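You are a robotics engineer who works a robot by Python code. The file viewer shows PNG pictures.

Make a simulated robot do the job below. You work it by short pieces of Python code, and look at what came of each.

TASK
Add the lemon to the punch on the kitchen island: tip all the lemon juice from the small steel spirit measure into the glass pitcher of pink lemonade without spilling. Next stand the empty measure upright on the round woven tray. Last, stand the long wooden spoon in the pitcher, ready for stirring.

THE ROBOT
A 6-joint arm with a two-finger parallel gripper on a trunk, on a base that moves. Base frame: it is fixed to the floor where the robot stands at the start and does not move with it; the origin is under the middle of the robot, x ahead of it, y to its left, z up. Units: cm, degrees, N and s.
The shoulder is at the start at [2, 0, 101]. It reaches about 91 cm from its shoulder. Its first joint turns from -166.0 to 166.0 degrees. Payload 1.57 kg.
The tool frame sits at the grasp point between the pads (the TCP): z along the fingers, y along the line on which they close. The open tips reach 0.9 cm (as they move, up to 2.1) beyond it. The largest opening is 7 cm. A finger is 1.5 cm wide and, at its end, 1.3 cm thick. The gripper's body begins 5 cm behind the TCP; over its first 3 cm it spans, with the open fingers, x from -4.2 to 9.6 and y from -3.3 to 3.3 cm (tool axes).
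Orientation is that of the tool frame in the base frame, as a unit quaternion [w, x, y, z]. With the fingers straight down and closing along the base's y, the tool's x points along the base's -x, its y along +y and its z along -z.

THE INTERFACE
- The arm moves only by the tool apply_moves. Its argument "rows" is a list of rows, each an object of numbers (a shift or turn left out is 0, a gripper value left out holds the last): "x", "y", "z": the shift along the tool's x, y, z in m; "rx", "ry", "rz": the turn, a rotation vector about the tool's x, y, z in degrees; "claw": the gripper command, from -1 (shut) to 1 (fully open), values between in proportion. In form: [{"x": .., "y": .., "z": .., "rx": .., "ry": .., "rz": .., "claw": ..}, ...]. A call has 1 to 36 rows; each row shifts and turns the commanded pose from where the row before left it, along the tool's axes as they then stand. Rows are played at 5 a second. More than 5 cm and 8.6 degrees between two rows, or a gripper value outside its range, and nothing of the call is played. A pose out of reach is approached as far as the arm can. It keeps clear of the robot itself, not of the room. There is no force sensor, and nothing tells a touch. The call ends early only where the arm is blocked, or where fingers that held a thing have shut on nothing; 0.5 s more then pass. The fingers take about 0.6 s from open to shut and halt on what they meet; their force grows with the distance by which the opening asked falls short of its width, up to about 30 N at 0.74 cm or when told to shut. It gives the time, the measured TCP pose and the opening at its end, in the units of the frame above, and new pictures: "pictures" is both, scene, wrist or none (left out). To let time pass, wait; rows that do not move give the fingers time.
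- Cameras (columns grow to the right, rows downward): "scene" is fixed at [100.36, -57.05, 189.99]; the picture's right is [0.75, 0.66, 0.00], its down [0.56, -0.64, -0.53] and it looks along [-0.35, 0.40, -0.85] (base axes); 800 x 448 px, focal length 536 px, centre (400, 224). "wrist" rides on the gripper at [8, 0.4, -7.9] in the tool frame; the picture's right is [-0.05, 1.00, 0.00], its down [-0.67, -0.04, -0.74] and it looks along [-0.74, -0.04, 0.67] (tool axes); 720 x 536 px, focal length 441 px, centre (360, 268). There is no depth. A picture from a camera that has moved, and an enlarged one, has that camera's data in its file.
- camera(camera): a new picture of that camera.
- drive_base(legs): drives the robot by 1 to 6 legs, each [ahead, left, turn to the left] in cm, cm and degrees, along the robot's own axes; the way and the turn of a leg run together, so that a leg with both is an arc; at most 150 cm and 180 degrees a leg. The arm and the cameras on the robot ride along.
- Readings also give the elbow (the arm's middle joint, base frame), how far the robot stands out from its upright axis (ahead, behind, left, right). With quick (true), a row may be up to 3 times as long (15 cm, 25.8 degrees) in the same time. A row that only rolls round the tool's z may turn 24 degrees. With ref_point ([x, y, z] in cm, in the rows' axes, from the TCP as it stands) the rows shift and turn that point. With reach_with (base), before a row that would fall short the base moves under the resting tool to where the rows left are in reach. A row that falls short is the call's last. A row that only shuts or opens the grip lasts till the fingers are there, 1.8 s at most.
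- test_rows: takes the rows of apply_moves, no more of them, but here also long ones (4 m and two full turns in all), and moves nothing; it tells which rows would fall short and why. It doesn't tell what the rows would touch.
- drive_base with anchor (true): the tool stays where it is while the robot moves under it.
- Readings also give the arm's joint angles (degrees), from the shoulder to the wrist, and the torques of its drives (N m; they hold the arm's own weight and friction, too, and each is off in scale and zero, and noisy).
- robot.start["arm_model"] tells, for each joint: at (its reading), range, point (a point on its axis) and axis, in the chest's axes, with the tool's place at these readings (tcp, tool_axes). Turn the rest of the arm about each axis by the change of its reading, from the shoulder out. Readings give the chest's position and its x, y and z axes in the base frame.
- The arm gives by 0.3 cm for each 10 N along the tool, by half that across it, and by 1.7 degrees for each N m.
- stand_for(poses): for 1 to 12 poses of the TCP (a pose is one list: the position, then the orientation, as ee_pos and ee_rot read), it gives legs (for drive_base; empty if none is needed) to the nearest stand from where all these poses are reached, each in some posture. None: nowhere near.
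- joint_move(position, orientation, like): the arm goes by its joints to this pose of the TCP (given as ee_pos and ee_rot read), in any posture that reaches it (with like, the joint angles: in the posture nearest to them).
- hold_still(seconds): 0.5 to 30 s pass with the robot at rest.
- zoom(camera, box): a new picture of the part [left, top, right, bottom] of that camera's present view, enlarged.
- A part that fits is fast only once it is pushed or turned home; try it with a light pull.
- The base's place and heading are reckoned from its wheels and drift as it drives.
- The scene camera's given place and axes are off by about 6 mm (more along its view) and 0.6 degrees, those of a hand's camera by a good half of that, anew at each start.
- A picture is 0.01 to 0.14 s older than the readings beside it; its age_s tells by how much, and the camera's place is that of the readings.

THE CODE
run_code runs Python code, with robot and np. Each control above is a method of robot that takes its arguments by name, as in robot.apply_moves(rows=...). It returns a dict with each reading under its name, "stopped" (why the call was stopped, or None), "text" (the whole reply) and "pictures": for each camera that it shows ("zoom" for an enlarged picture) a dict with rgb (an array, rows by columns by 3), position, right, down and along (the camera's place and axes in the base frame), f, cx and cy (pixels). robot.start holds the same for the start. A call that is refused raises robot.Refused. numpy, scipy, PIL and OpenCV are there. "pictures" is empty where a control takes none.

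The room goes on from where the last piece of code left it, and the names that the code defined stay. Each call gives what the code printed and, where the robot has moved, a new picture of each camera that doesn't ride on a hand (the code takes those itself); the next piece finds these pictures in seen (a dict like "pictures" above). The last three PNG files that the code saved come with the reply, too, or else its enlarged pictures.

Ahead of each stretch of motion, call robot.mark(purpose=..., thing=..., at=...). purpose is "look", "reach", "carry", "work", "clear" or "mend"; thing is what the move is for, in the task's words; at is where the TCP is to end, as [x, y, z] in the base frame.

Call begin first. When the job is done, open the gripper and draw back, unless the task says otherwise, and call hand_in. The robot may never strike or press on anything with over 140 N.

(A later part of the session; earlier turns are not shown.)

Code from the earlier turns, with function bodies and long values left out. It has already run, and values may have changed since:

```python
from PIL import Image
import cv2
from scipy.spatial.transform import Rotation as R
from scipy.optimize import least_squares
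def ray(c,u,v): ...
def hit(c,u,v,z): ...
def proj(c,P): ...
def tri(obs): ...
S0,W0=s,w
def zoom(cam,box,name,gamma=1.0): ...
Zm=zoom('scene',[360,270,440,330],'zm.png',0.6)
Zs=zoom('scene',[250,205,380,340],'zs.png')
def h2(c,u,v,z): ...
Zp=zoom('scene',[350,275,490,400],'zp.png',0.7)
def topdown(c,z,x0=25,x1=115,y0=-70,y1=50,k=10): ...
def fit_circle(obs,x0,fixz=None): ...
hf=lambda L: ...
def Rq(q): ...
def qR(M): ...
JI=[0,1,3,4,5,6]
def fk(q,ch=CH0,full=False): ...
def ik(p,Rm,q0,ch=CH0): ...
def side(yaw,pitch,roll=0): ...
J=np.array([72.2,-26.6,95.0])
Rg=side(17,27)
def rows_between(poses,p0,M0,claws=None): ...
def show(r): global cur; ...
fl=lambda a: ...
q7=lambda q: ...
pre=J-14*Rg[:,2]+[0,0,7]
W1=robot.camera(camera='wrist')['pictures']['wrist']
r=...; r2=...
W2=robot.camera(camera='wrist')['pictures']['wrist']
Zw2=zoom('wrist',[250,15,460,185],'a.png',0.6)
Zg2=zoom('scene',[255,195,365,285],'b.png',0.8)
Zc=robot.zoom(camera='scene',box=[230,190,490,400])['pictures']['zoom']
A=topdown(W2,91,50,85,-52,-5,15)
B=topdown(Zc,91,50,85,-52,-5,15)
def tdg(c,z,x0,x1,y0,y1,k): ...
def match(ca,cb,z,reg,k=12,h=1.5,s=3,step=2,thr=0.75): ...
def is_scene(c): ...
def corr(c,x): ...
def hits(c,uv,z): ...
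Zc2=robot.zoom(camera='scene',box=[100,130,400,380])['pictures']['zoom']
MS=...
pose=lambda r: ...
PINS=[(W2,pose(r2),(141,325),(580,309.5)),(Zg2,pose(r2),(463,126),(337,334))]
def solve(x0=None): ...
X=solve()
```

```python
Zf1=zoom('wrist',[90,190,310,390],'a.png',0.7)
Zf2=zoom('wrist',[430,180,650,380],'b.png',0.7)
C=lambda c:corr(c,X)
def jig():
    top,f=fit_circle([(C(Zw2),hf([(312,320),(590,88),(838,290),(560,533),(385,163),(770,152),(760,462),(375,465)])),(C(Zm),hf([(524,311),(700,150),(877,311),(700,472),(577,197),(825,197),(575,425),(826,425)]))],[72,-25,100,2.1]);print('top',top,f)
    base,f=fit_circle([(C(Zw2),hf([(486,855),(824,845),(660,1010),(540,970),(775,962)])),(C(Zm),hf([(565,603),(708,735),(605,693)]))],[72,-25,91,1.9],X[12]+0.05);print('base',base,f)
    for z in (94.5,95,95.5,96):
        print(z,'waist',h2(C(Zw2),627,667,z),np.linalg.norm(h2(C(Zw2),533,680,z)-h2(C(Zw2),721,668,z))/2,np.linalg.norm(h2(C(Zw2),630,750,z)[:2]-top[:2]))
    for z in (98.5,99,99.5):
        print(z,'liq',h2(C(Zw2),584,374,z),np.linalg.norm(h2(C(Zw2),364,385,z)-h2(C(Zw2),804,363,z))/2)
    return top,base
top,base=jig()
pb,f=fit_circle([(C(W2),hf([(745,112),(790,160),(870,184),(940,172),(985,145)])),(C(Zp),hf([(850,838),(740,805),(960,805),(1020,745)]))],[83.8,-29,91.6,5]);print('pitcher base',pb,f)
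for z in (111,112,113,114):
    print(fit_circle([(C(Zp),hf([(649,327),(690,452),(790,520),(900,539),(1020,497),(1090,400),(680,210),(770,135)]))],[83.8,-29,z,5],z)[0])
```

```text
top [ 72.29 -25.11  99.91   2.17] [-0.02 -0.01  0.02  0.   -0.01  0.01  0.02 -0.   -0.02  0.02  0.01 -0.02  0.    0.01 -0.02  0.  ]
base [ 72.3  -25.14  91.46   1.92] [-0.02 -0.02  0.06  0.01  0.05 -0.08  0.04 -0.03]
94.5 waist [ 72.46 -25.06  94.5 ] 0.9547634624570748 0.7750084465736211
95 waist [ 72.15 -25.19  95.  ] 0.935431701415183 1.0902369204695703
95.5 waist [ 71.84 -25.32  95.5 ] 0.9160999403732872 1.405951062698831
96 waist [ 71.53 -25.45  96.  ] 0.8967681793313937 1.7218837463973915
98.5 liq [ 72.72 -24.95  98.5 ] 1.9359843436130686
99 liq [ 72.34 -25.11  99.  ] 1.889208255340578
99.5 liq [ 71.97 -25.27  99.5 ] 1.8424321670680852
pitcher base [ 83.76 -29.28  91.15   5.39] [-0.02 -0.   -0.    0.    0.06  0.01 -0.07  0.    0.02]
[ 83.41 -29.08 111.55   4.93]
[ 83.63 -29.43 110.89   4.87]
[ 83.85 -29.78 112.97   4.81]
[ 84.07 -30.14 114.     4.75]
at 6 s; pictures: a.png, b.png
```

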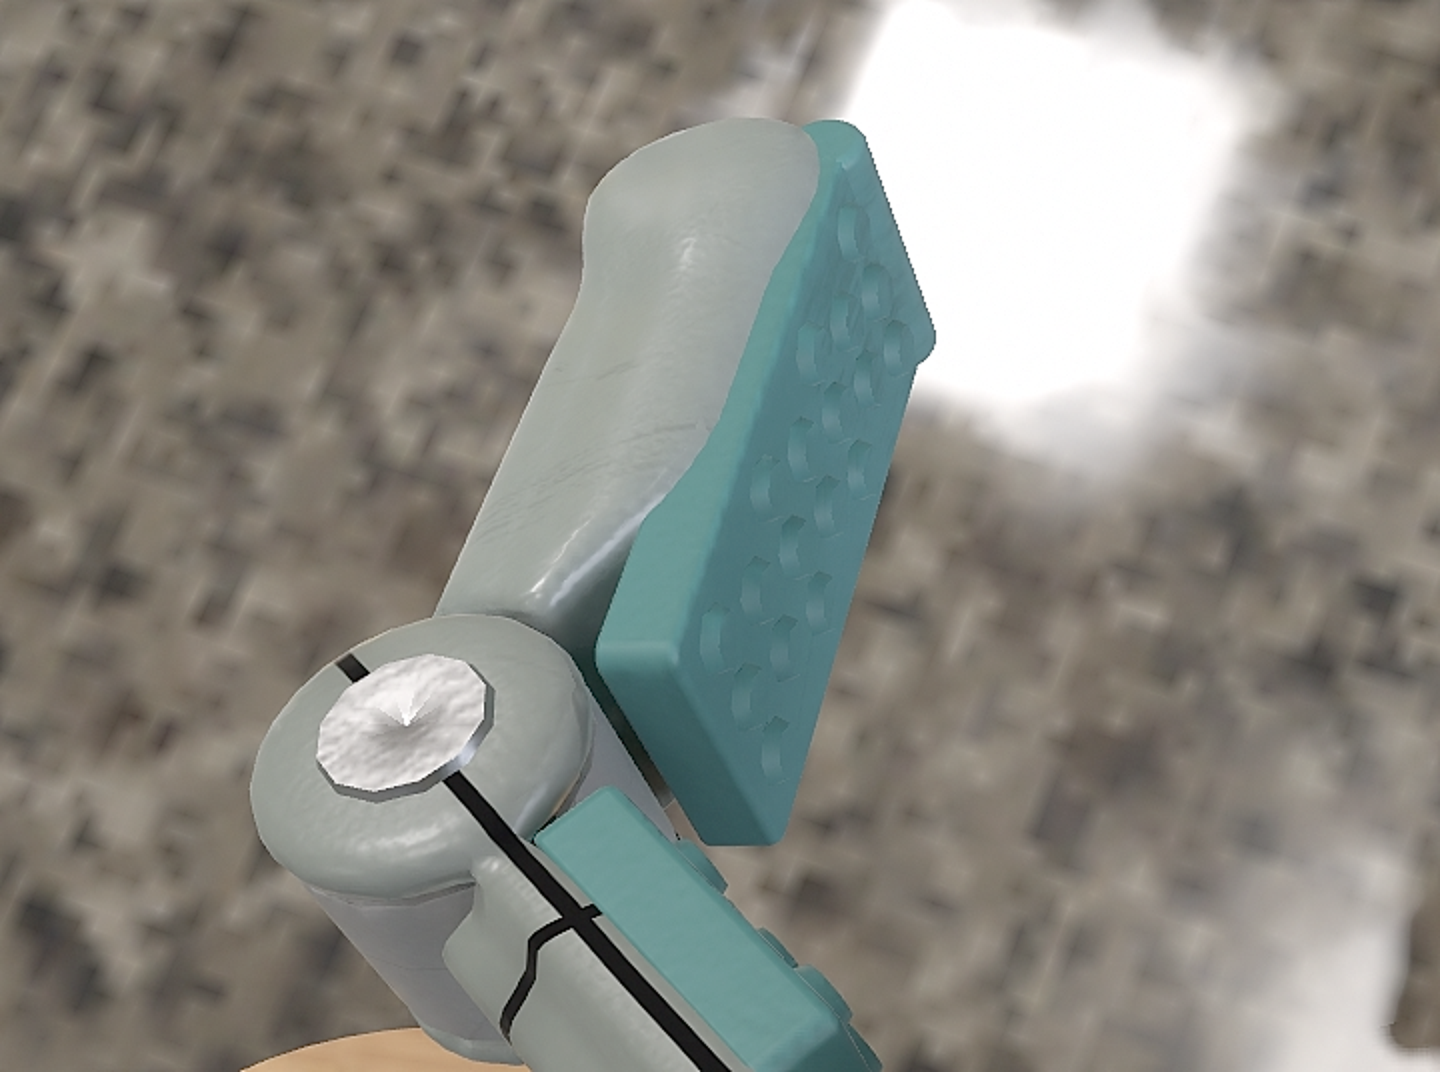

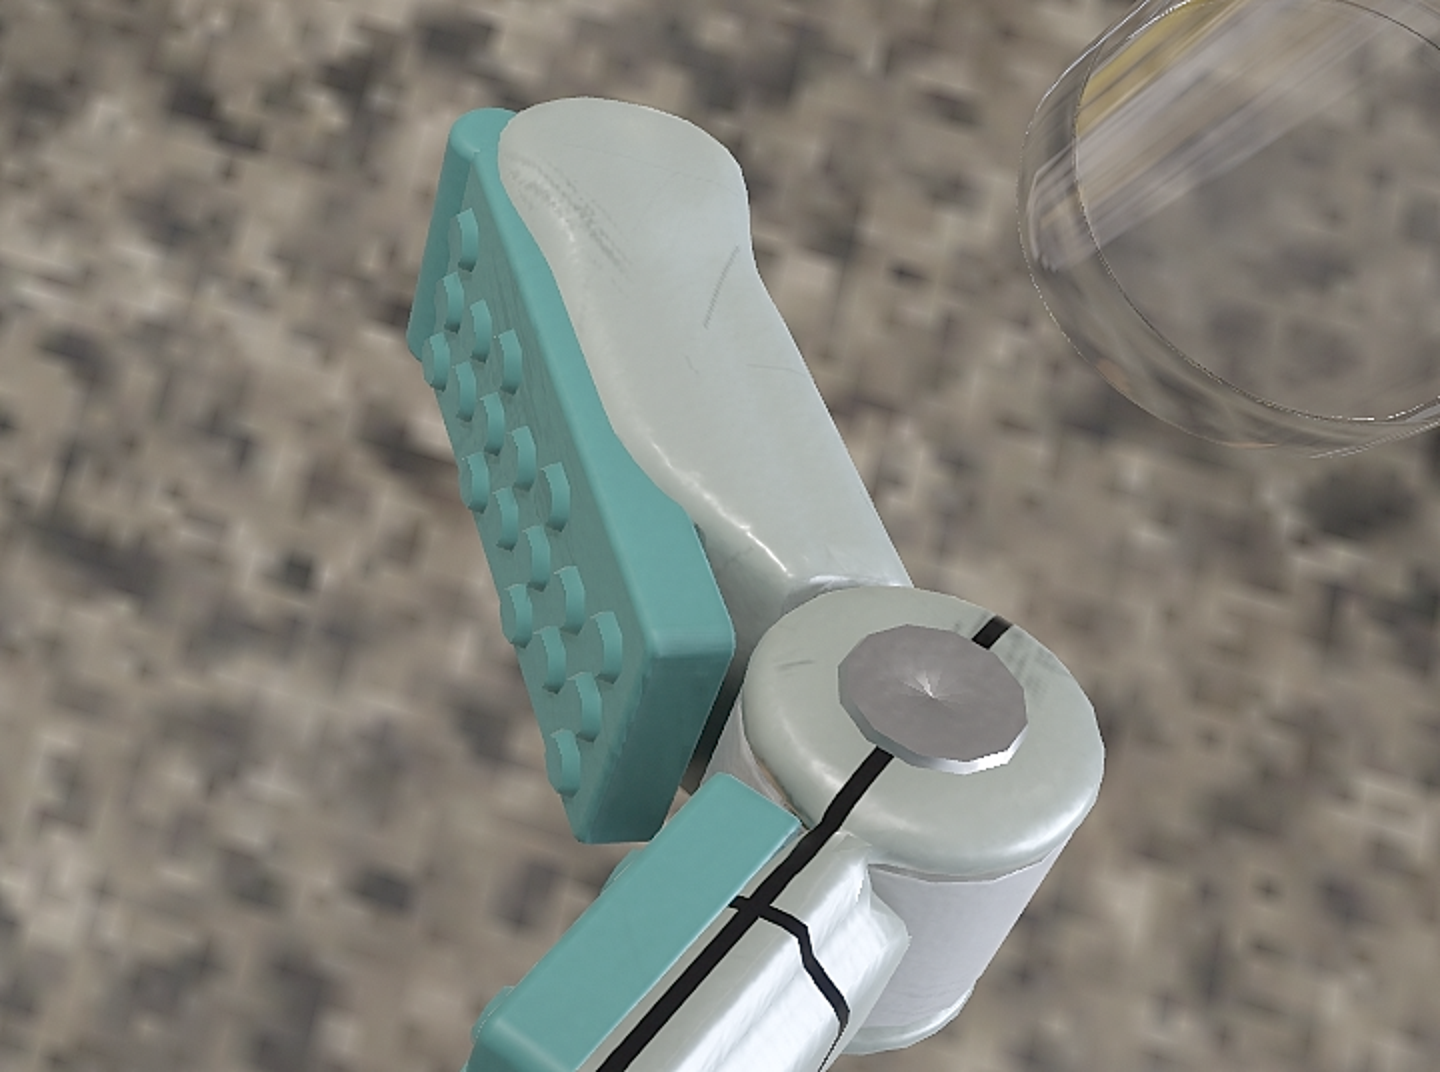

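```python
FING=[(Zf1,(680,658),1,-1,0),(Zf1,(781,842),-1,-1,0),(Zf2,(648,657),1,1,0),(Zf2,(578,840),-1,1,0),
(Zf1,(838,148),1,-1,1),(Zf1,(912,338),-1,-1,1),(Zf2,(478,137),1,1,1),(Zf2,(430,336),-1,1,1)]
def solve(x0=None):
    p2,M2=pose(r2)
    def res(x):
        o=[x[0:3]/1.2,x[3:6]/0.7,x[6:9]/0.3,x[9:12]/0.35,[(x[13]-0.9)/0.3,(x[24]-0.75)/0.1],x[16:18]/1.0,[x[18]/0.7]]
        for ca,ua,cb,ub in MS:
            e=(hits(corr(ca,x),ua,x[12])-hits(corr(cb,x),ub,x[12]))[:,:2].ravel()
            o.append(e/0.05/np.sqrt(max(1,len(ua)/15)))
        for c,(p,M),ul,ur in PINS:
            cc=corr(c,x)
            for sg,u in((-1,ul),(1,ur)):
                Y=p+M@[x[13],sg*x[14],x[15]];o.append((proj(cc,Y)-u)*np.linalg.norm(Y-cc['position'])/c['f']/0.05)
        for c,u,sx,sy,k in FING:
            cc=corr(c,x);Y=p2+M2@(x[19+3*k:22+3*k]*[sx,sy,1]);o.append((proj(cc,Y)-np.array(u)/2)*np.linalg.norm(Y-cc['position'])/c['f']/0.06)
        return np.concatenate(o)
    if x0 is None: x0=np.r_[np.zeros(12),91,1.1,4.3,-2.8,0,0,0,.7,3.5,-2.4,.7,3.6,.75]
    r=least_squares(res,x0,loss='soft_l1');cov=np.linalg.inv(r.jac.T@r.jac)
    print('x',r.x,'\nsd',np.sqrt(np.diag(cov)),'cost',r.cost)
    for ca,ua,cb,ub in MS:
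        e=(hits(corr(ca,r.x),ua,r.x[12])-hits(corr(cb,r.x),ub,r.x[12]))[:,:2];print('  res',e.mean(0),e.std(0))
    return r.x
X=solve();top,base=jig()
pb,f=fit_circle([(C(W2),hf([(745,112),(790,160),(870,184),(940,172),(985,145)])),(C(Zp),hf([(850,838),(740,805),(960,805),(1020,745)]))],[83.8,-29,91.6,5]);print('pitcher base',pb,f)
```

```text
x [ 0.17  0.15  0.65  0.61  0.57  0.8   0.12  0.1  -0.18  0.38  0.28  0.4  91.31  0.73  4.54 -2.54  0.09  0.35 -0.03  0.66  3.54 -2.26  0.67  3.53
  0.83] 
sd [0.26 0.25 0.27 0.12 0.13 0.06 0.02 0.09 0.23 0.07 0.05 0.04 0.23 0.15 0.04 0.22 0.04 0.06 0.06 0.05 0.07 0.14 0.04 0.07 0.11] cost 18.909094585658327
  res [0.01 0.  ] [0.01 0.01]
  res [-0.01  0.  ] [0.01 0.02]
  res [ 0. -0.] [0.03 0.02]
  res [-0.  0.] [0.03 0.03]
  res [ 0. -0.] [0.03 0.01]
top [ 72.19 -25.14  99.99   2.17] [-0.02 -0.01  0.02  0.   -0.01  0.01  0.03 -0.   -0.02  0.02  0.01 -0.02  0.    0.01 -0.02  0.  ]
base [ 72.2  -25.18  91.     1.92] [-0.03 -0.02  0.06  0.01  0.05 -0.08  0.04 -0.03]
94.5 waist [ 72.42 -25.07  94.5 ] 0.9565460888107267 0.7137587401224188
95 waist [ 72.11 -25.2   95.  ] 0.9372093173625199 1.029199709590085
95.5 waist [ 71.8  -25.33  95.5 ] 0.917872545914313 1.345182282576416
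96 waist [ 71.49 -25.47  96.  ] 0.8985357744661105 1.6613974637372708
98.5 liq [ 72.68 -24.96  98.5 ] 1.9403064560087828
99 liq [ 72.31 -25.12  99.  ] 1.8935156936830422
99.5 liq [ 71.93 -25.28  99.5 ] 1.8467249313573009
pitcher base [ 83.64 -29.31  91.26   5.38] [-0.02 -0.   -0.    0.    0.06  0.01 -0.07  0.    0.02]
at 6 s; pictures: none, as the robot has not moved
```

```python
from scipy.spatial.transform import Slerp
from math import comb
def ease(n):
    t=np.arange(1,n+1)/n; return 0.5-0.5*np.cos(np.pi*t)
def mj(n):
    t=np.arange(1,n+1)/n; return 10*t**3-15*t**4+6*t**5
def bez(Ps,s):
    Ps=np.array(Ps,float);n=len(Ps)-1
    return sum(comb(n,i)*(1-s)**(n-i)*s**i*Ps[i] for i in range(n+1))
def slerp(A,B,s): return Slerp([0,1],R.from_matrix([A,B]))(float(np.clip(s,0,1))).as_matrix()
def sm(s,a=0,b=1):
    t=np.clip((s-a)/(b-a),0,1);return t*t*(3-2*t)
claw=lambda w:float(np.clip(w/3.5-1,-1,1))
def curq(): return np.array(cur['joint angles'])[JI]
def check(poses,every=1,q=None):
    q=curq() if q is None else q
    for i,(p,M) in enumerate(poses):
        q2,e=ik(np.array(p),M,q,np.array(cur['chest position']))
        if i%every==0 or i==len(poses)-1 or e>0.05: print(i,np.array(p),q2.round(0),'dq',np.abs(q2-q).max().round(1),'e',round(e,2))
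        q=q2
    return q
def go(poses,claws=None,test=True):
    p,M=pose(cur);rows=rows_between(poses,p,M,claws)
    if test:
        t=robot.test_rows(rows=rows)['text']
        if 'every row is in reach' not in t: print('TEST',t);return None
    r=robot.apply_moves(rows=rows);show(r)
    print('err',np.array(r['ee_pos'])-poses[-1][0],R.from_matrix(Rq(r['ee_rot'])@poses[-1][1].T).as_rotvec(degrees=True));return r
def wrist(name='w.png',marks=()):
    c=robot.camera(camera='wrist')['pictures']['wrist']
    im=np.array(Image.fromarray((255*(c['rgb']/255.)**0.8).astype(np.uint8)).resize((1440,1072),Image.BICUBIC))
    for P in marks:
        u=proj(C(c),P)*2;cv2.drawMarker(im,(int(u[0]),int(u[1])),(255,0,0),cv2.MARKER_CROSS,12,1)
    Image.fromarray(im).save(name);return c
circ=lambda c,r,n=24:[np.array(c)+[r*np.cos(t),r*np.sin(t),0] for t in np.arange(n)*2*np.pi/n]
ZC=91.3
JW=np.array([72.2,-25.15,95.05]);G=JW-0.5*Rg[:,2]
p,M=pose(cur);S=ease(10)
poses=[(bez([p,G-7*Rg[:,2],G],s),slerp(M,Rg,s)) for s in S]
robot.mark(purpose='reach',thing='steel spirit measure',at=fl(G))
r3=go(poses,[None]*6+[claw(6.2),claw(5.4),claw(4.6),None])
p,M=pose(cur)
W3=wrist(marks=circ([72.2,-25.15,100],2.17)+[p+M@[0,0,.5]])
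Zg3=zoom('scene',[330,250,440,340],'b.png',0.7)
```

```text
stopped None t 8.2 pos [71.82, -25.25, 95.22] w 4.59 q [8.4, 40.0, 0.0, 93.9, -59.4, -26.7, -135.9] base [-0.43, -22.31, 0.0]
tau [0.16, -19.66, -0.6, -6.53, 0.52, -1.16, -0.04]
err [ 0.05  0.03 -0.06] [-0.01  0.06  0.4 ]
at 8 s; pictures: scene, w.png, b.png
```

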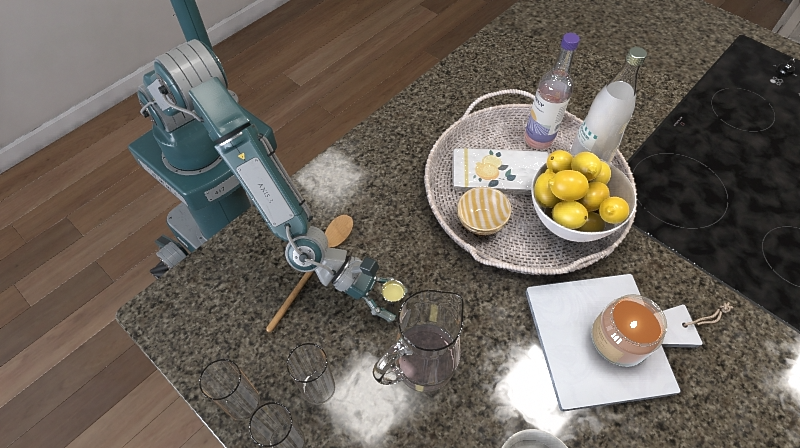

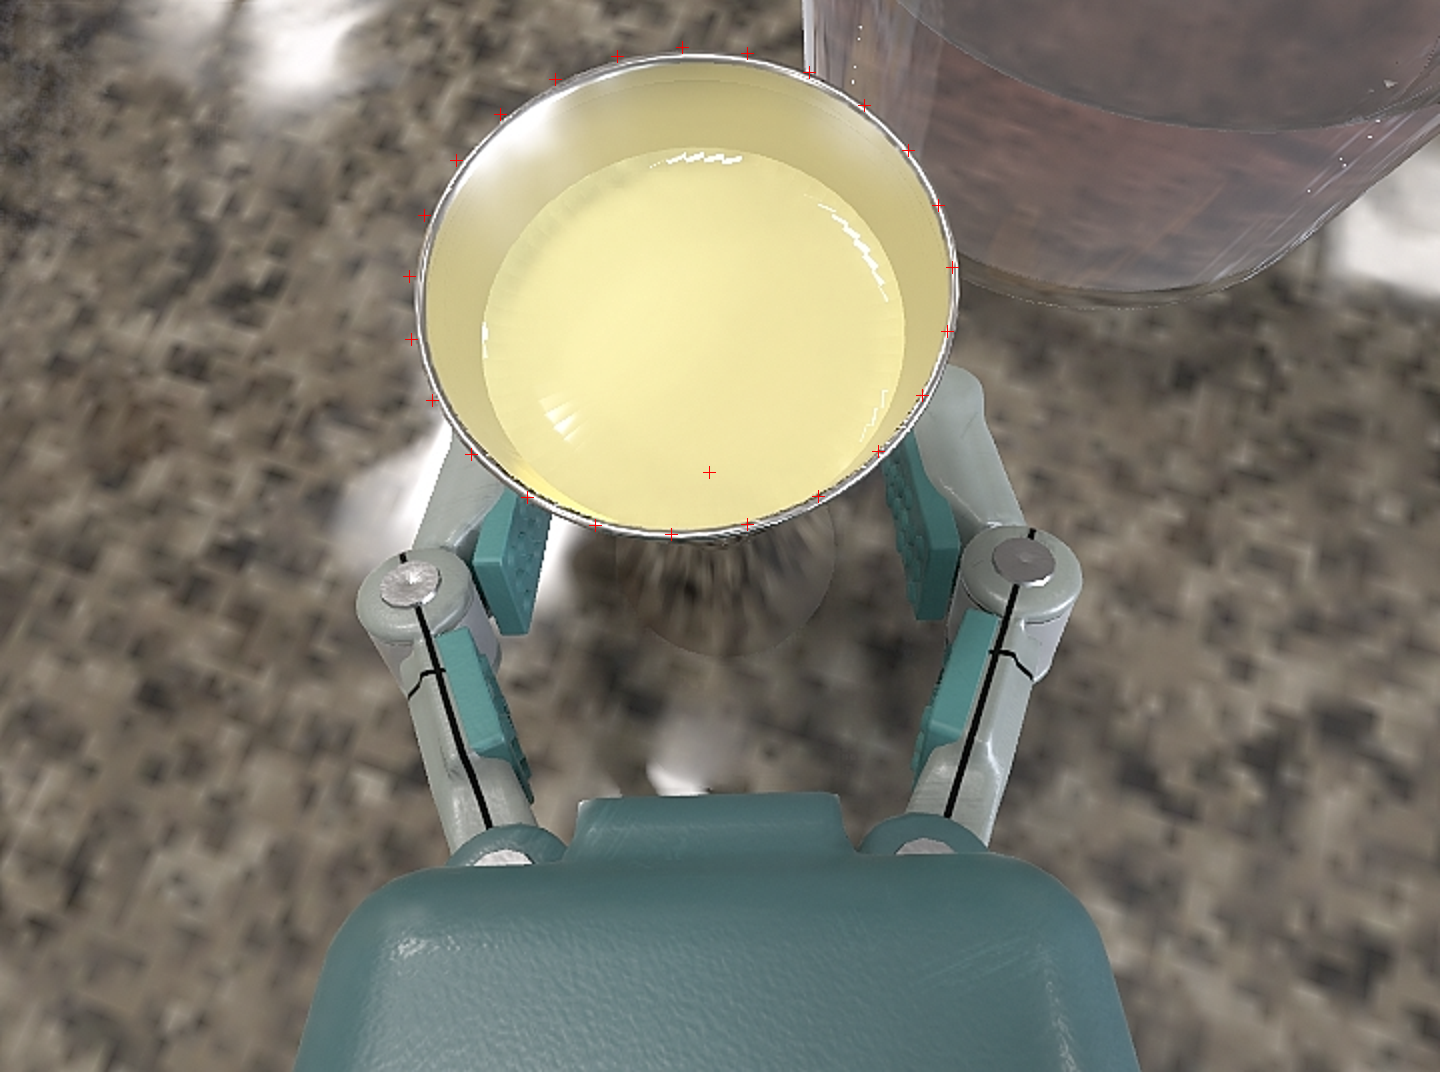

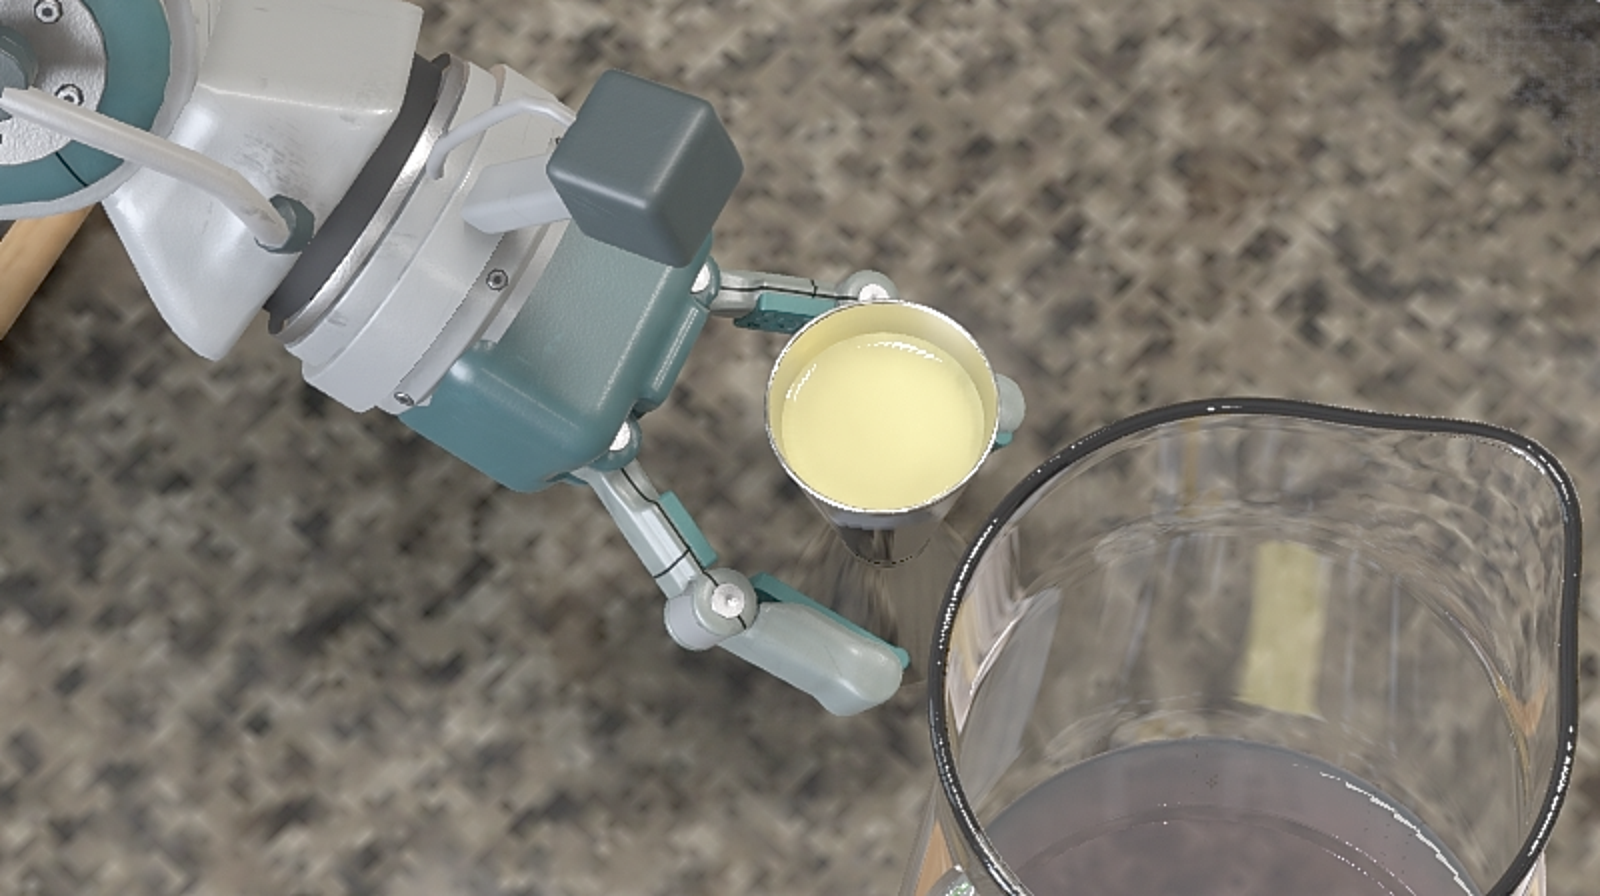

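```python
robot.mark(purpose='reach',thing='steel spirit measure',at=fl(G))
r4=robot.apply_moves(rows=[{'claw':claw(w)} for w in (3.2,2.5,1.6)]);show(r4)
W4=wrist(marks=circ([72.2,-25.15,100],2.17))
Zg4=zoom('scene',[330,250,440,340],'b.png',0.7)
MS+= [m for m in [match(W3,W2,91.3,(60,85,-42,-8)),match(W3,Zc,91.3,(60,85,-42,-8))] if m]
X=solve(X)
```

```text
stopped None t 10.0 pos [71.85, -25.29, 95.22] w 2.14 q [8.5, 40.1, 0.0, 93.8, -59.2, -27.0, -135.9] base [-0.43, -22.31, 0.0]
tau [0.31, -19.54, -0.77, -6.66, 0.58, -1.32, -0.01]
matches 19 of 20 shift [-0.19  0.13] [0.03 0.06]
matches 16 of 16 shift [ 0.04 -1.65] [0.04 0.11]
x [ 0.72  0.63  0.77  0.73  0.38  0.87  0.09 -0.1   0.1   0.25  0.38  0.37 91.02  0.58  4.56 -2.18  0.09  0.38 -0.03  0.66  3.5  -2.01  0.66  3.48
  1.04] 
sd [0.24 0.23 0.17 0.1  0.1  0.05 0.02 0.08 0.23 0.04 0.04 0.04 0.21 0.15 0.03 0.21 0.05 0.05 0.06 0.05 0.06 0.13 0.04 0.06 0.09] cost 33.59445322334311
  res [0.01 0.01] [0.02 0.02]
  res [-0.01  0.01] [0.01 0.02]
  res [-0.  0.] [0.04 0.03]
  res [-0.  0.] [0.03 0.03]
  res [ 0. -0.] [0.02 0.02]
  res [ 0.   -0.03] [0.02 0.02]
  res [ 0.   -0.02] [0.02 0.01]
at 10 s; pictures: scene, w.png, b.png
```

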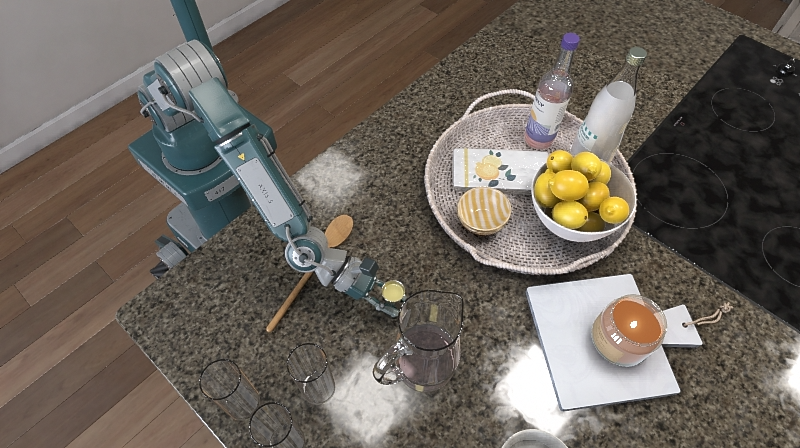

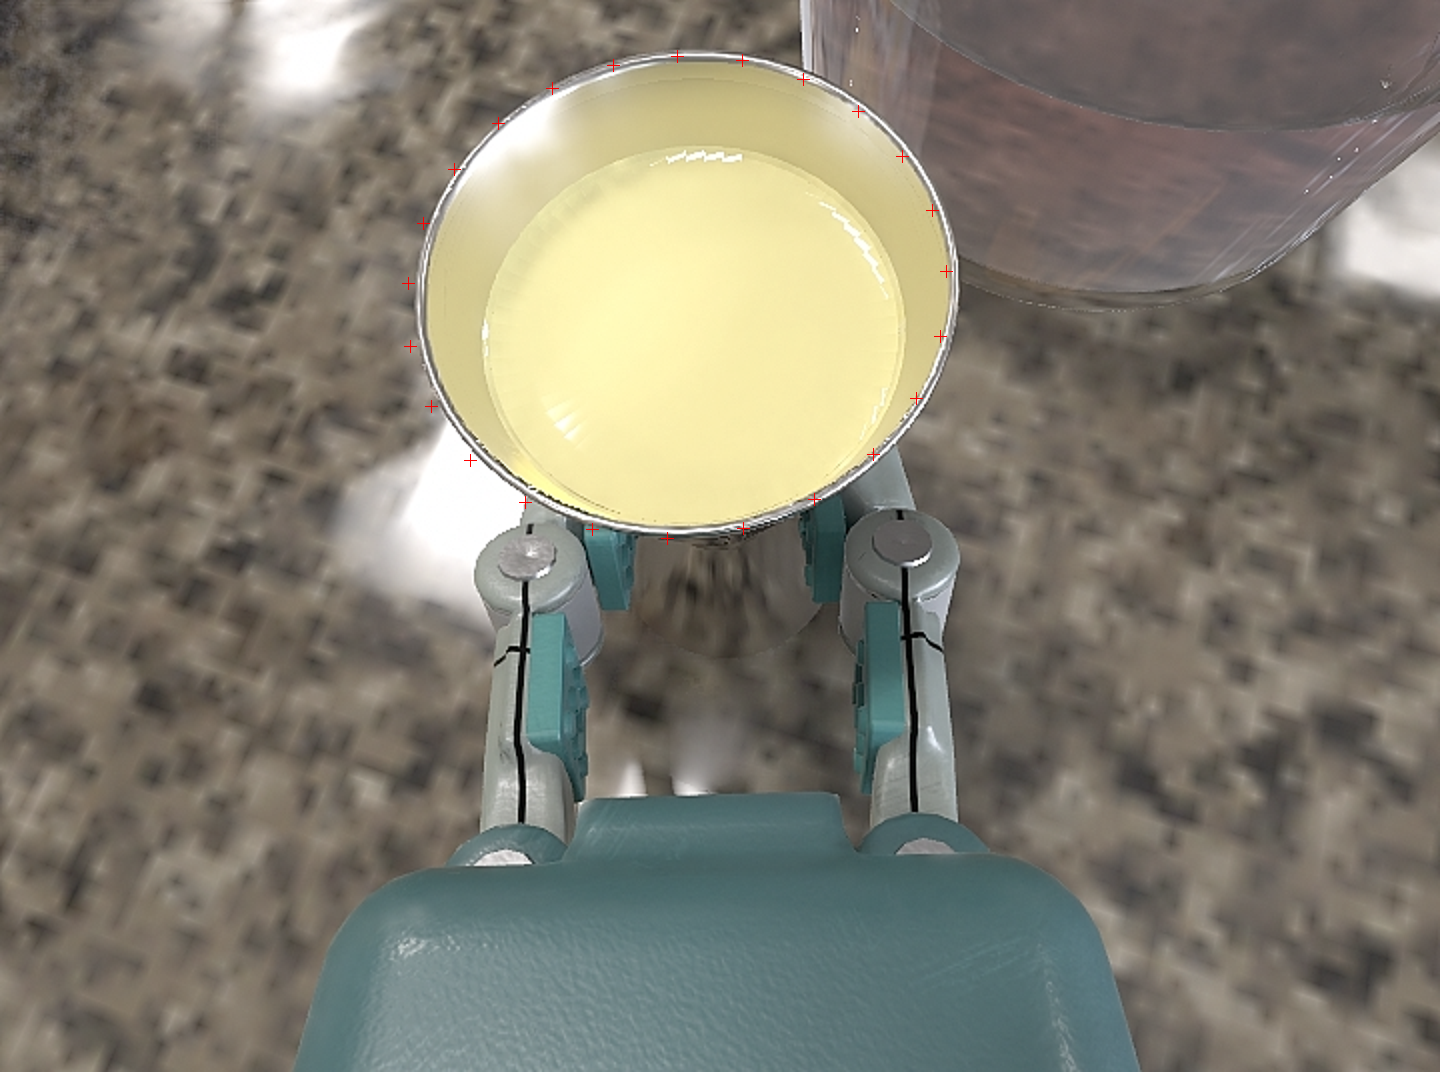

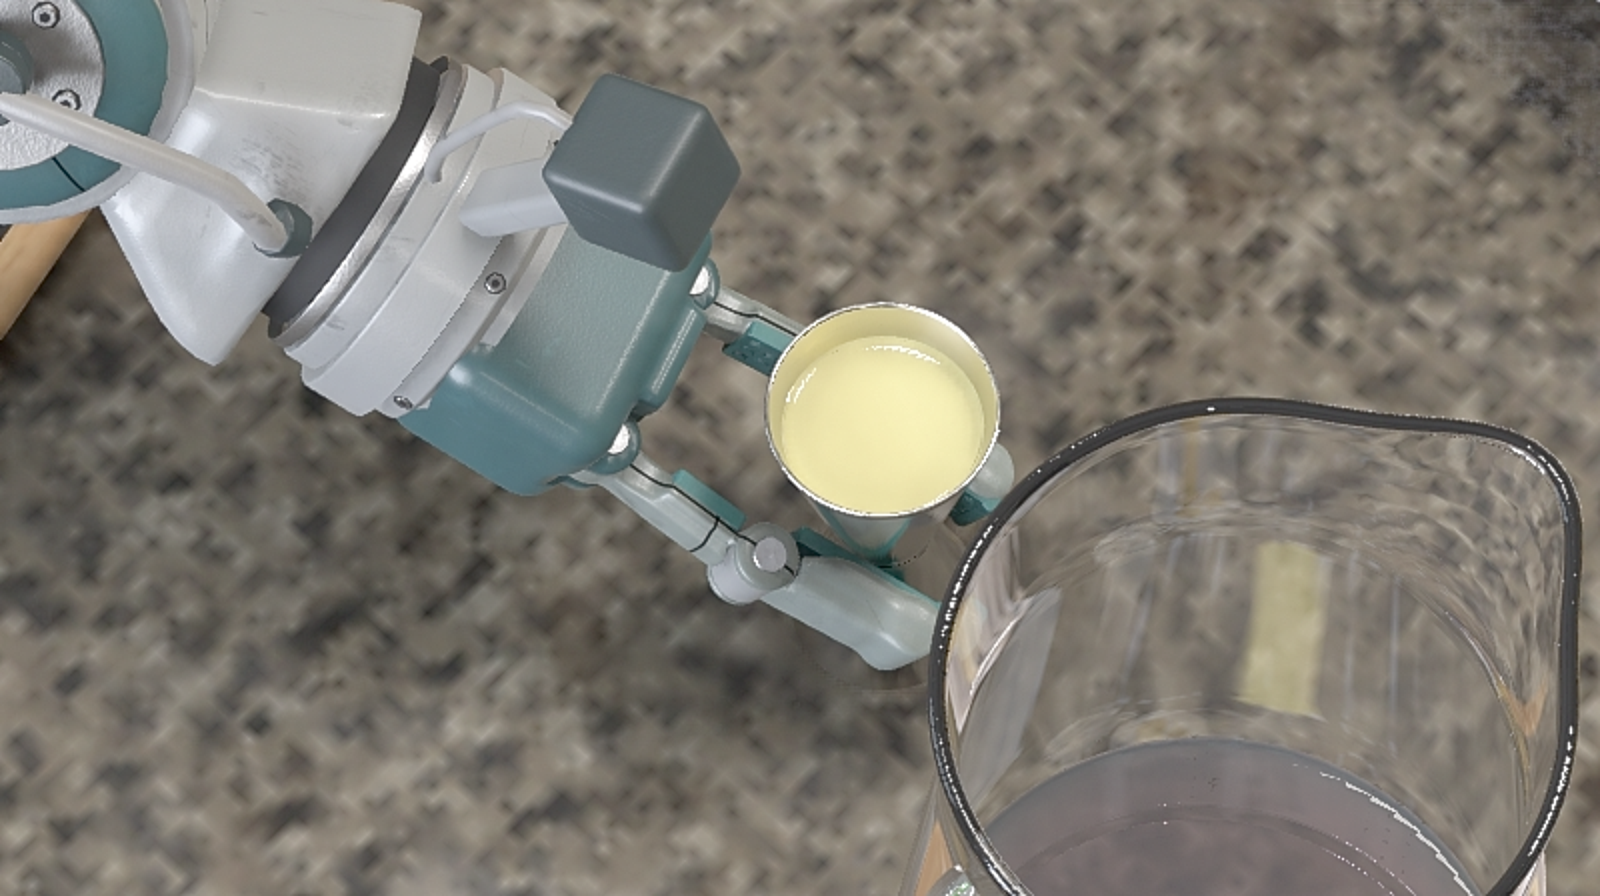

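```python
X=np.array([0.17,0.15,0.65,0.61,0.57,0.8,0.12,0.1,-0.18,0.38,0.28,0.4,91.31,0.73,4.54,-2.54,0.09,0.35,-0.03,0.66,3.54,-2.26,0.67,3.53,0.83])
p4,M4=pose(r4)
ja=M4.T@[0,0,1.];jc=M4.T@(np.array([72.22,-25.2,100])-p4)
JP=np.array([M4.T@(P-p4) for z,r in [(100,2.17),(98.3,1.76),(96.6,1.35),(94.85,.94),(93.1,1.43),(91.3,1.92)] for P in circ([72.22,-25.2,z],r)])
def boxpts(x0,x1,y0,y1,z0,z1,n=5): return np.array(np.meshgrid(np.linspace(x0,x1,n),np.linspace(y0,y1,n),np.linspace(z0,z1,n))).reshape(3,-1).T
ring=lambda r,z:np.array([[r*np.cos(t),r*np.sin(t),z] for t in np.arange(24)*np.pi/12])
def handpts(w): return np.vstack([boxpts(-.9,.9,-w/2-1.4,w/2+1.4,-1,2.1),boxpts(-1,1,-w/2-1.8,w/2+1.8,-5,-.6),boxpts(-2.4,2.4,-3.3,3.3,-8,-5),ring(4.2,-7.5),ring(4.2,-9),ring(4.2,-11),ring(5,-13),ring(5.5,-16),ring(6,-19),boxpts(6.5,10.8,-1.5,2.3,-11,-6.5)])
HP=handpts(2.15)
PC=np.array([83.65,-29.35]);PZ=112.3
def lip(M):
    a=M@ja;d=np.array([0,0,-1.])+a*a[2]
    if np.linalg.norm(d)<0.1: d=M[:,1]-a*(a@M[:,1])
    d/=np.linalg.norm(d);h=np.array([a[0],a[1]]) if a[2]<0.99 else M[:2,1]
    return M@jc+2.15*d,h/np.linalg.norm(h),np.degrees(np.arccos(a[2]))
def pourpose(phi,cl=1.3):
    M=side(17+4*sm(phi,0,100),27-12*sm(phi,0,100),phi);L,h,tilt=lip(M)
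    xy=PC-0.7*h+[-0.5,0]-L[:2]
    A=np.vstack([JP,HP])@M.T+np.r_[xy,0];rr=np.linalg.norm(A[:,:2]-PC,axis=1)
    z=PZ+cl-A[(rr<9),2].min()
    return np.r_[xy,z],M,tilt,z+L[2]
q=np.array([8,50,35,-140,-40,-40.])
for phi in range(0,141,10):
    p,M,t,lz=pourpose(phi);q,e=ik(p,M,q,np.array(cur['chest position']));print(phi,p,'tilt',round(t),'lipz',round(lz,1),q.round(0),round(e,2))
```

```text
0 [ 81.95 -26.73 117.53] tilt 0 lipz 122.3 [   8.   47.   44. -139.  -36.  -47.] 0.0
10 [ 81.96 -25.95 117.77] tilt 9 lipz 122.2 [   8.   47.   44. -139.  -35.  -37.] 0.0
20 [ 82.1  -25.23 117.93] tilt 18 lipz 121.8 [   7.   47.   45. -138.  -34.  -28.] 0.0
30 [ 82.27 -24.61 117.98] tilt 27 lipz 121.3 [   7.   46.   46. -135.  -33.  -21.] 0.0
40 [ 82.45 -24.09 117.92] tilt 36 lipz 120.5 [   7.   46.   47. -131.  -31.  -14.] 0.0
50 [ 82.64 -23.71 117.74] tilt 46 lipz 119.5 [   7.   46.   48. -126.  -30.   -9.] 0.0
60 [ 82.81 -23.46 117.46] tilt 55 lipz 118.4 [   7.   46.   49. -121.  -29.   -5.] 0.0
70 [ 82.97 -23.37 117.08] tilt 64 lipz 117.1 [   7.   46.   50. -115.  -28.   -1.] 0.0
80 [ 83.13 -23.42 116.68] tilt 74 lipz 115.9 [   7.   47.   51. -110.  -28.    4.] 0.0
90 [ 83.3  -23.62 116.54] tilt 83 lipz 114.9 [   7.   47.   51. -107.  -28.   12.] 0.0
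100 [ 83.5  -23.94 116.65] tilt 92 lipz 114.2 [   7.   48.   50. -107.  -29.   22.] 0.0
110 [ 83.73 -24.37 117.57] tilt 100 lipz 114.5 [   8.   49.   47. -111.  -30.   36.] 0.0
120 [ 83.97 -24.9  119.06] tilt 108 lipz 115.3 [   8.   50.   43. -116.  -31.   51.] 0.0
130 [ 84.19 -25.51 120.33] tilt 116 lipz 116.1 [   9.   51.   38. -120.  -33.   66.] 0.0
140 [ 84.4  -26.16 121.34] tilt 123 lipz 116.7 [   9.   53.   33. -123.  -35.   80.] 0.0
at 10 s; pictures: none, as the robot has not moved
```

```python
E=np.array([81.9,-26.2,119.3]);p,M=pose(cur)
ctrl=[p,p+[0,0,12],[70,-25,121],[74,-25.3,120.5],E]
def arclen(ctrl,S):
    t=np.linspace(0,1,400);P=np.array([bez(ctrl,s) for s in t]);L=np.r_[0,np.cumsum(np.linalg.norm(np.diff(P,axis=0),axis=1))]
    return [bez(ctrl,np.interp(s*L[-1],L,t)) for s in S]
S=mj(18);poses=[(P,slerp(M,side(17,27),s)) for P,s in zip(arclen(ctrl,S),S)]
def pclear(p,M,pts):
    A=pts@M.T+p;dr=np.linalg.norm(A[:,:2]-PC,axis=1)-5.7;dz=A[:,2]-PZ
    return np.where((dr>0)&(dz>0),np.hypot(dr,dz),np.maximum(dr,dz)).min()
cl=[round(pclear(p,M,np.vstack([JP,HP])),1) for p,M in poses];print(np.array(cl));check(poses,3)
if min(cl)>2.2:
    robot.mark(purpose='carry',thing='steel spirit measure',at=fl(E))
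    r5=go(poses)
    W5=wrist(marks=circ([*PC,112],4.87))
    Zg5=zoom('scene',[340,240,500,380],'b.png',0.7)
```

```text
[3.5 3.5 3.5 3.5 3.6 3.6 3.7 3.8 3.7 3.9 3.6 3.5 3.5 3.4 3.2 3.1 3.1 3.1]
0 [ 71.85 -25.29  95.27] [   9.   41.   94.  -59.  -27. -136.] dq 0.4 e 0.0
3 [ 71.83 -25.29  97.68] [   9.   38.   93.  -64.  -26. -131.] dq 3.0 e 0.0
6 [ 71.64 -25.25 104.83] [   9.   32.   91.  -82.  -23. -111.] dq 8.6 e 0.0
9 [ 72.07 -25.23 114.63] [   8.   27.   82. -113.  -25.  -77.] dq 11.7 e 0.0
12 [ 77.61 -25.73 119.76] [   8.   36.   59. -135.  -32.  -52.] dq 8.4 e 0.0
15 [ 81.53 -26.16 119.36] [   8.   46.   43. -141.  -37.  -44.] dq 3.7 e 0.0
17 [ 81.9 -26.2 119.3] [   8.   47.   41. -142.  -38.  -43.] dq 0.3 e 0.0
stopped None t 14.1 pos [81.9, -26.35, 119.34] w 2.14 q [7.9, 46.8, 0.0, 40.8, -142.3, -37.8, -43.0] base [-0.43, -22.31, 0.0]
tau [0.33, -23.1, -0.86, -8.3, 0.6, 0.91, -0.02]
err [ 0.   -0.15  0.04] [ 0.12  0.04 -0.47]
at 14 s; pictures: scene, w.png, b.png
```

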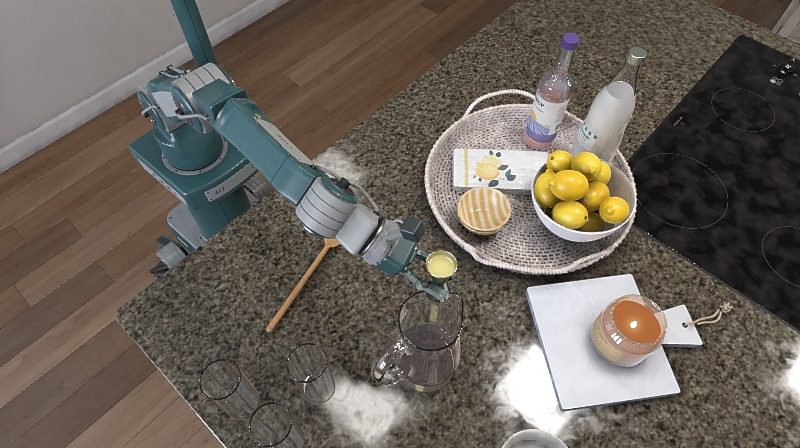

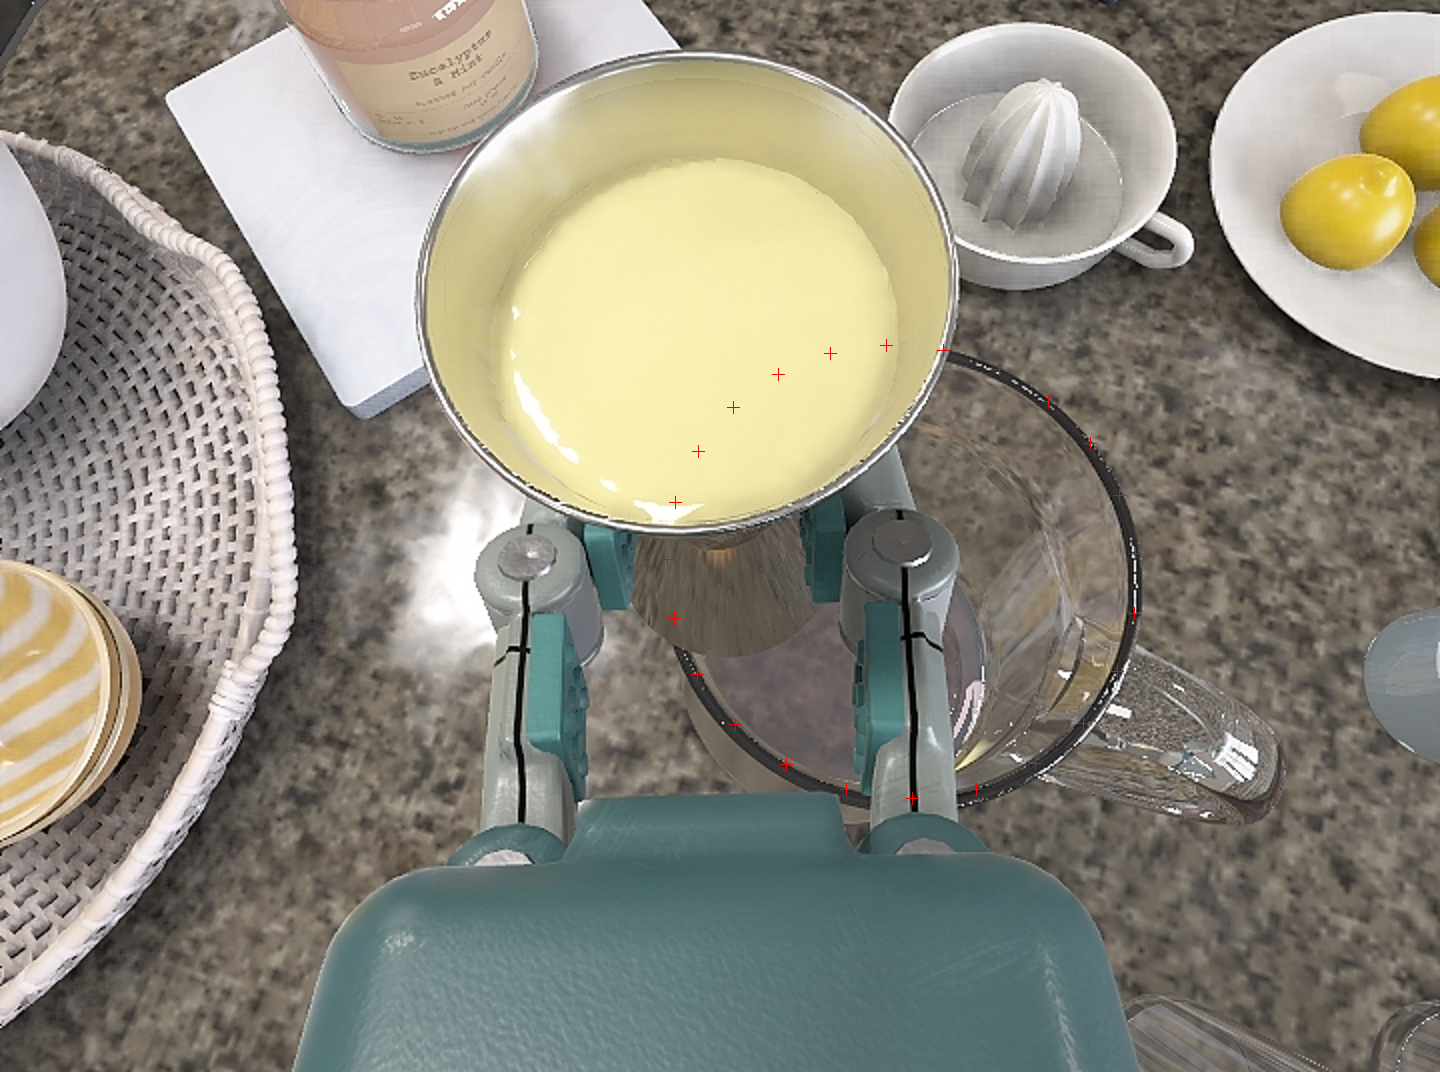

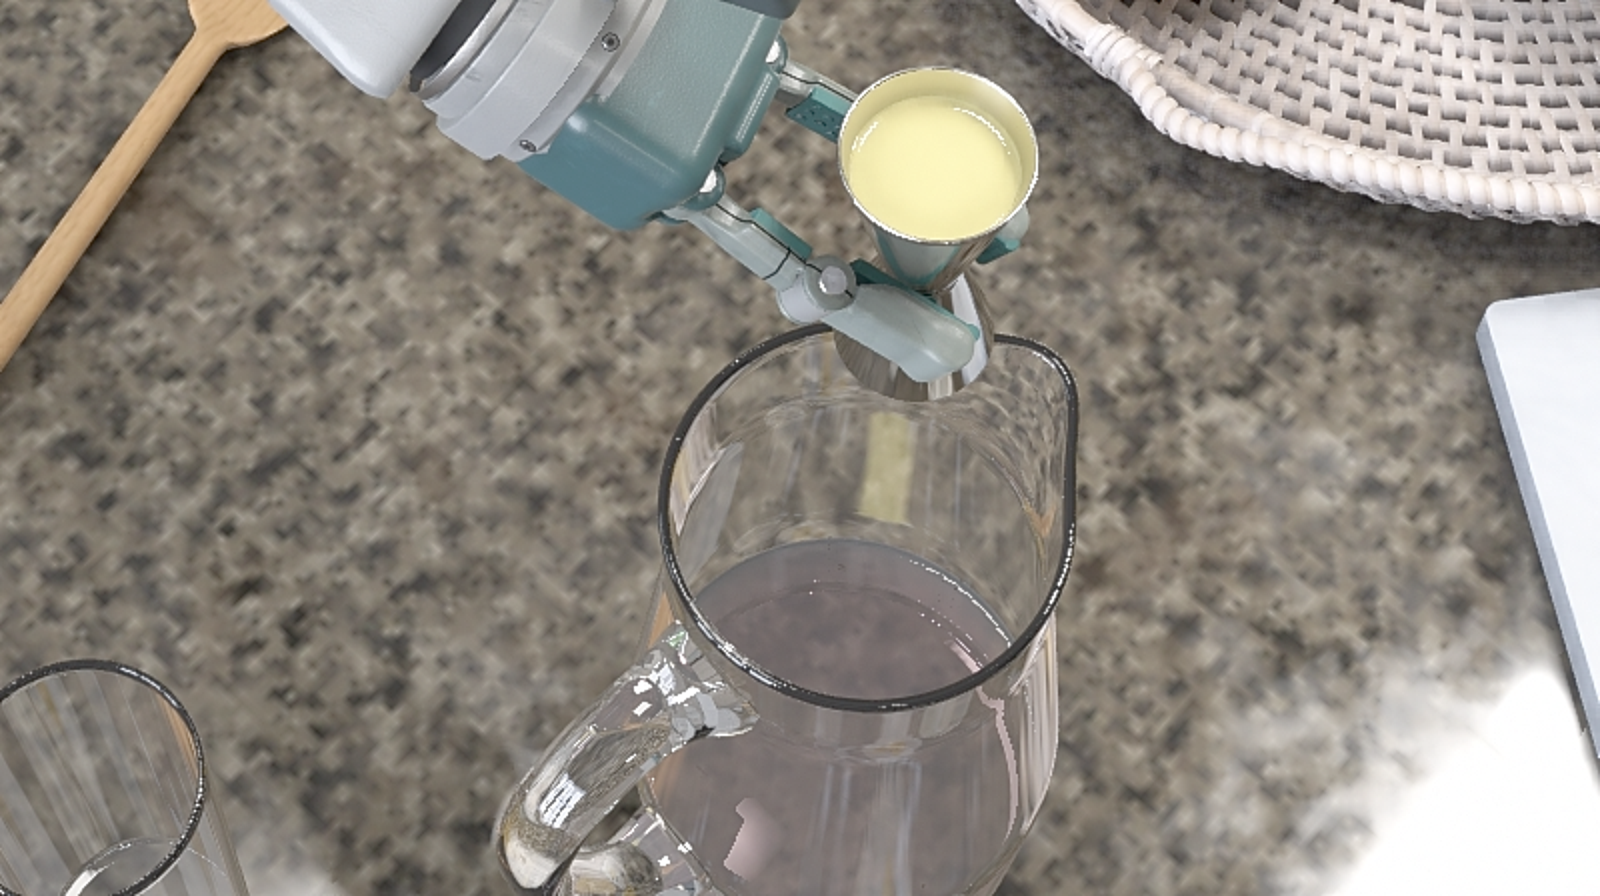

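```python
pr,f=fit_circle([(C(Zp),hf([(649,327),(690,452),(790,520),(900,539),(1020,497),(1090,400)])),(C(W5),hf([(1000,372),(1090,445),(1133,570),(1100,710),(1010,783),(790,770),(710,692)]))],[83.8,-29,112,5]);print(pr,f)
for z in (104,106,108): 
    h=h2(C(W5),1270,790,z);h_=h2(C(Zp),490,720,z);print(z,h,np.degrees(np.arctan2(*(pr[:2]-h[:2])[::-1])),h_,np.degrees(np.arctan2(*(pr[:2]-h_[:2])[::-1])))
for z in (111,112,113,114):
    h=h2(C(Zp),1084,152,z);print(z,h,np.degrees(np.arctan2(*(h[:2]-pr[:2])[::-1])),np.linalg.norm(h[:2]-pr[:2]))
Zq=zoom('scene',[350,270,450,350],'a.png',0.8)
```

```text
[ 83.55 -29.43 112.     4.84] [ 0.02  0.1  -0.05 -0.03  0.01 -0.02  0.06  0.03 -0.1  -0.   -0.01  0.01 -0.03]
104 [ 81.85 -41.33 104.  ] 81.89262784656734 [ 81.11 -39.58 104.  ] 76.47084237206285
106 [ 81.6  -40.29 106.  ] 79.85629308530909 [ 81.56 -39.98 106.  ] 79.31465880745478
108 [ 81.36 -39.25 108.  ] 77.42221844934967 [ 82.01 -40.38 108.  ] 81.99786392188395
111 [ 84.38 -22.93 111.  ] 82.6813436151465 6.555743746894561
112 [ 84.59 -23.36 112.  ] 80.28865759709487 6.158612763437841
113 [ 84.79 -23.79 113.  ] 77.57164952359459 5.77368779563647
114 [ 84.99 -24.22 114.  ] 74.47465009710982 5.403577967370638
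at 14 s; pictures: a.png
```

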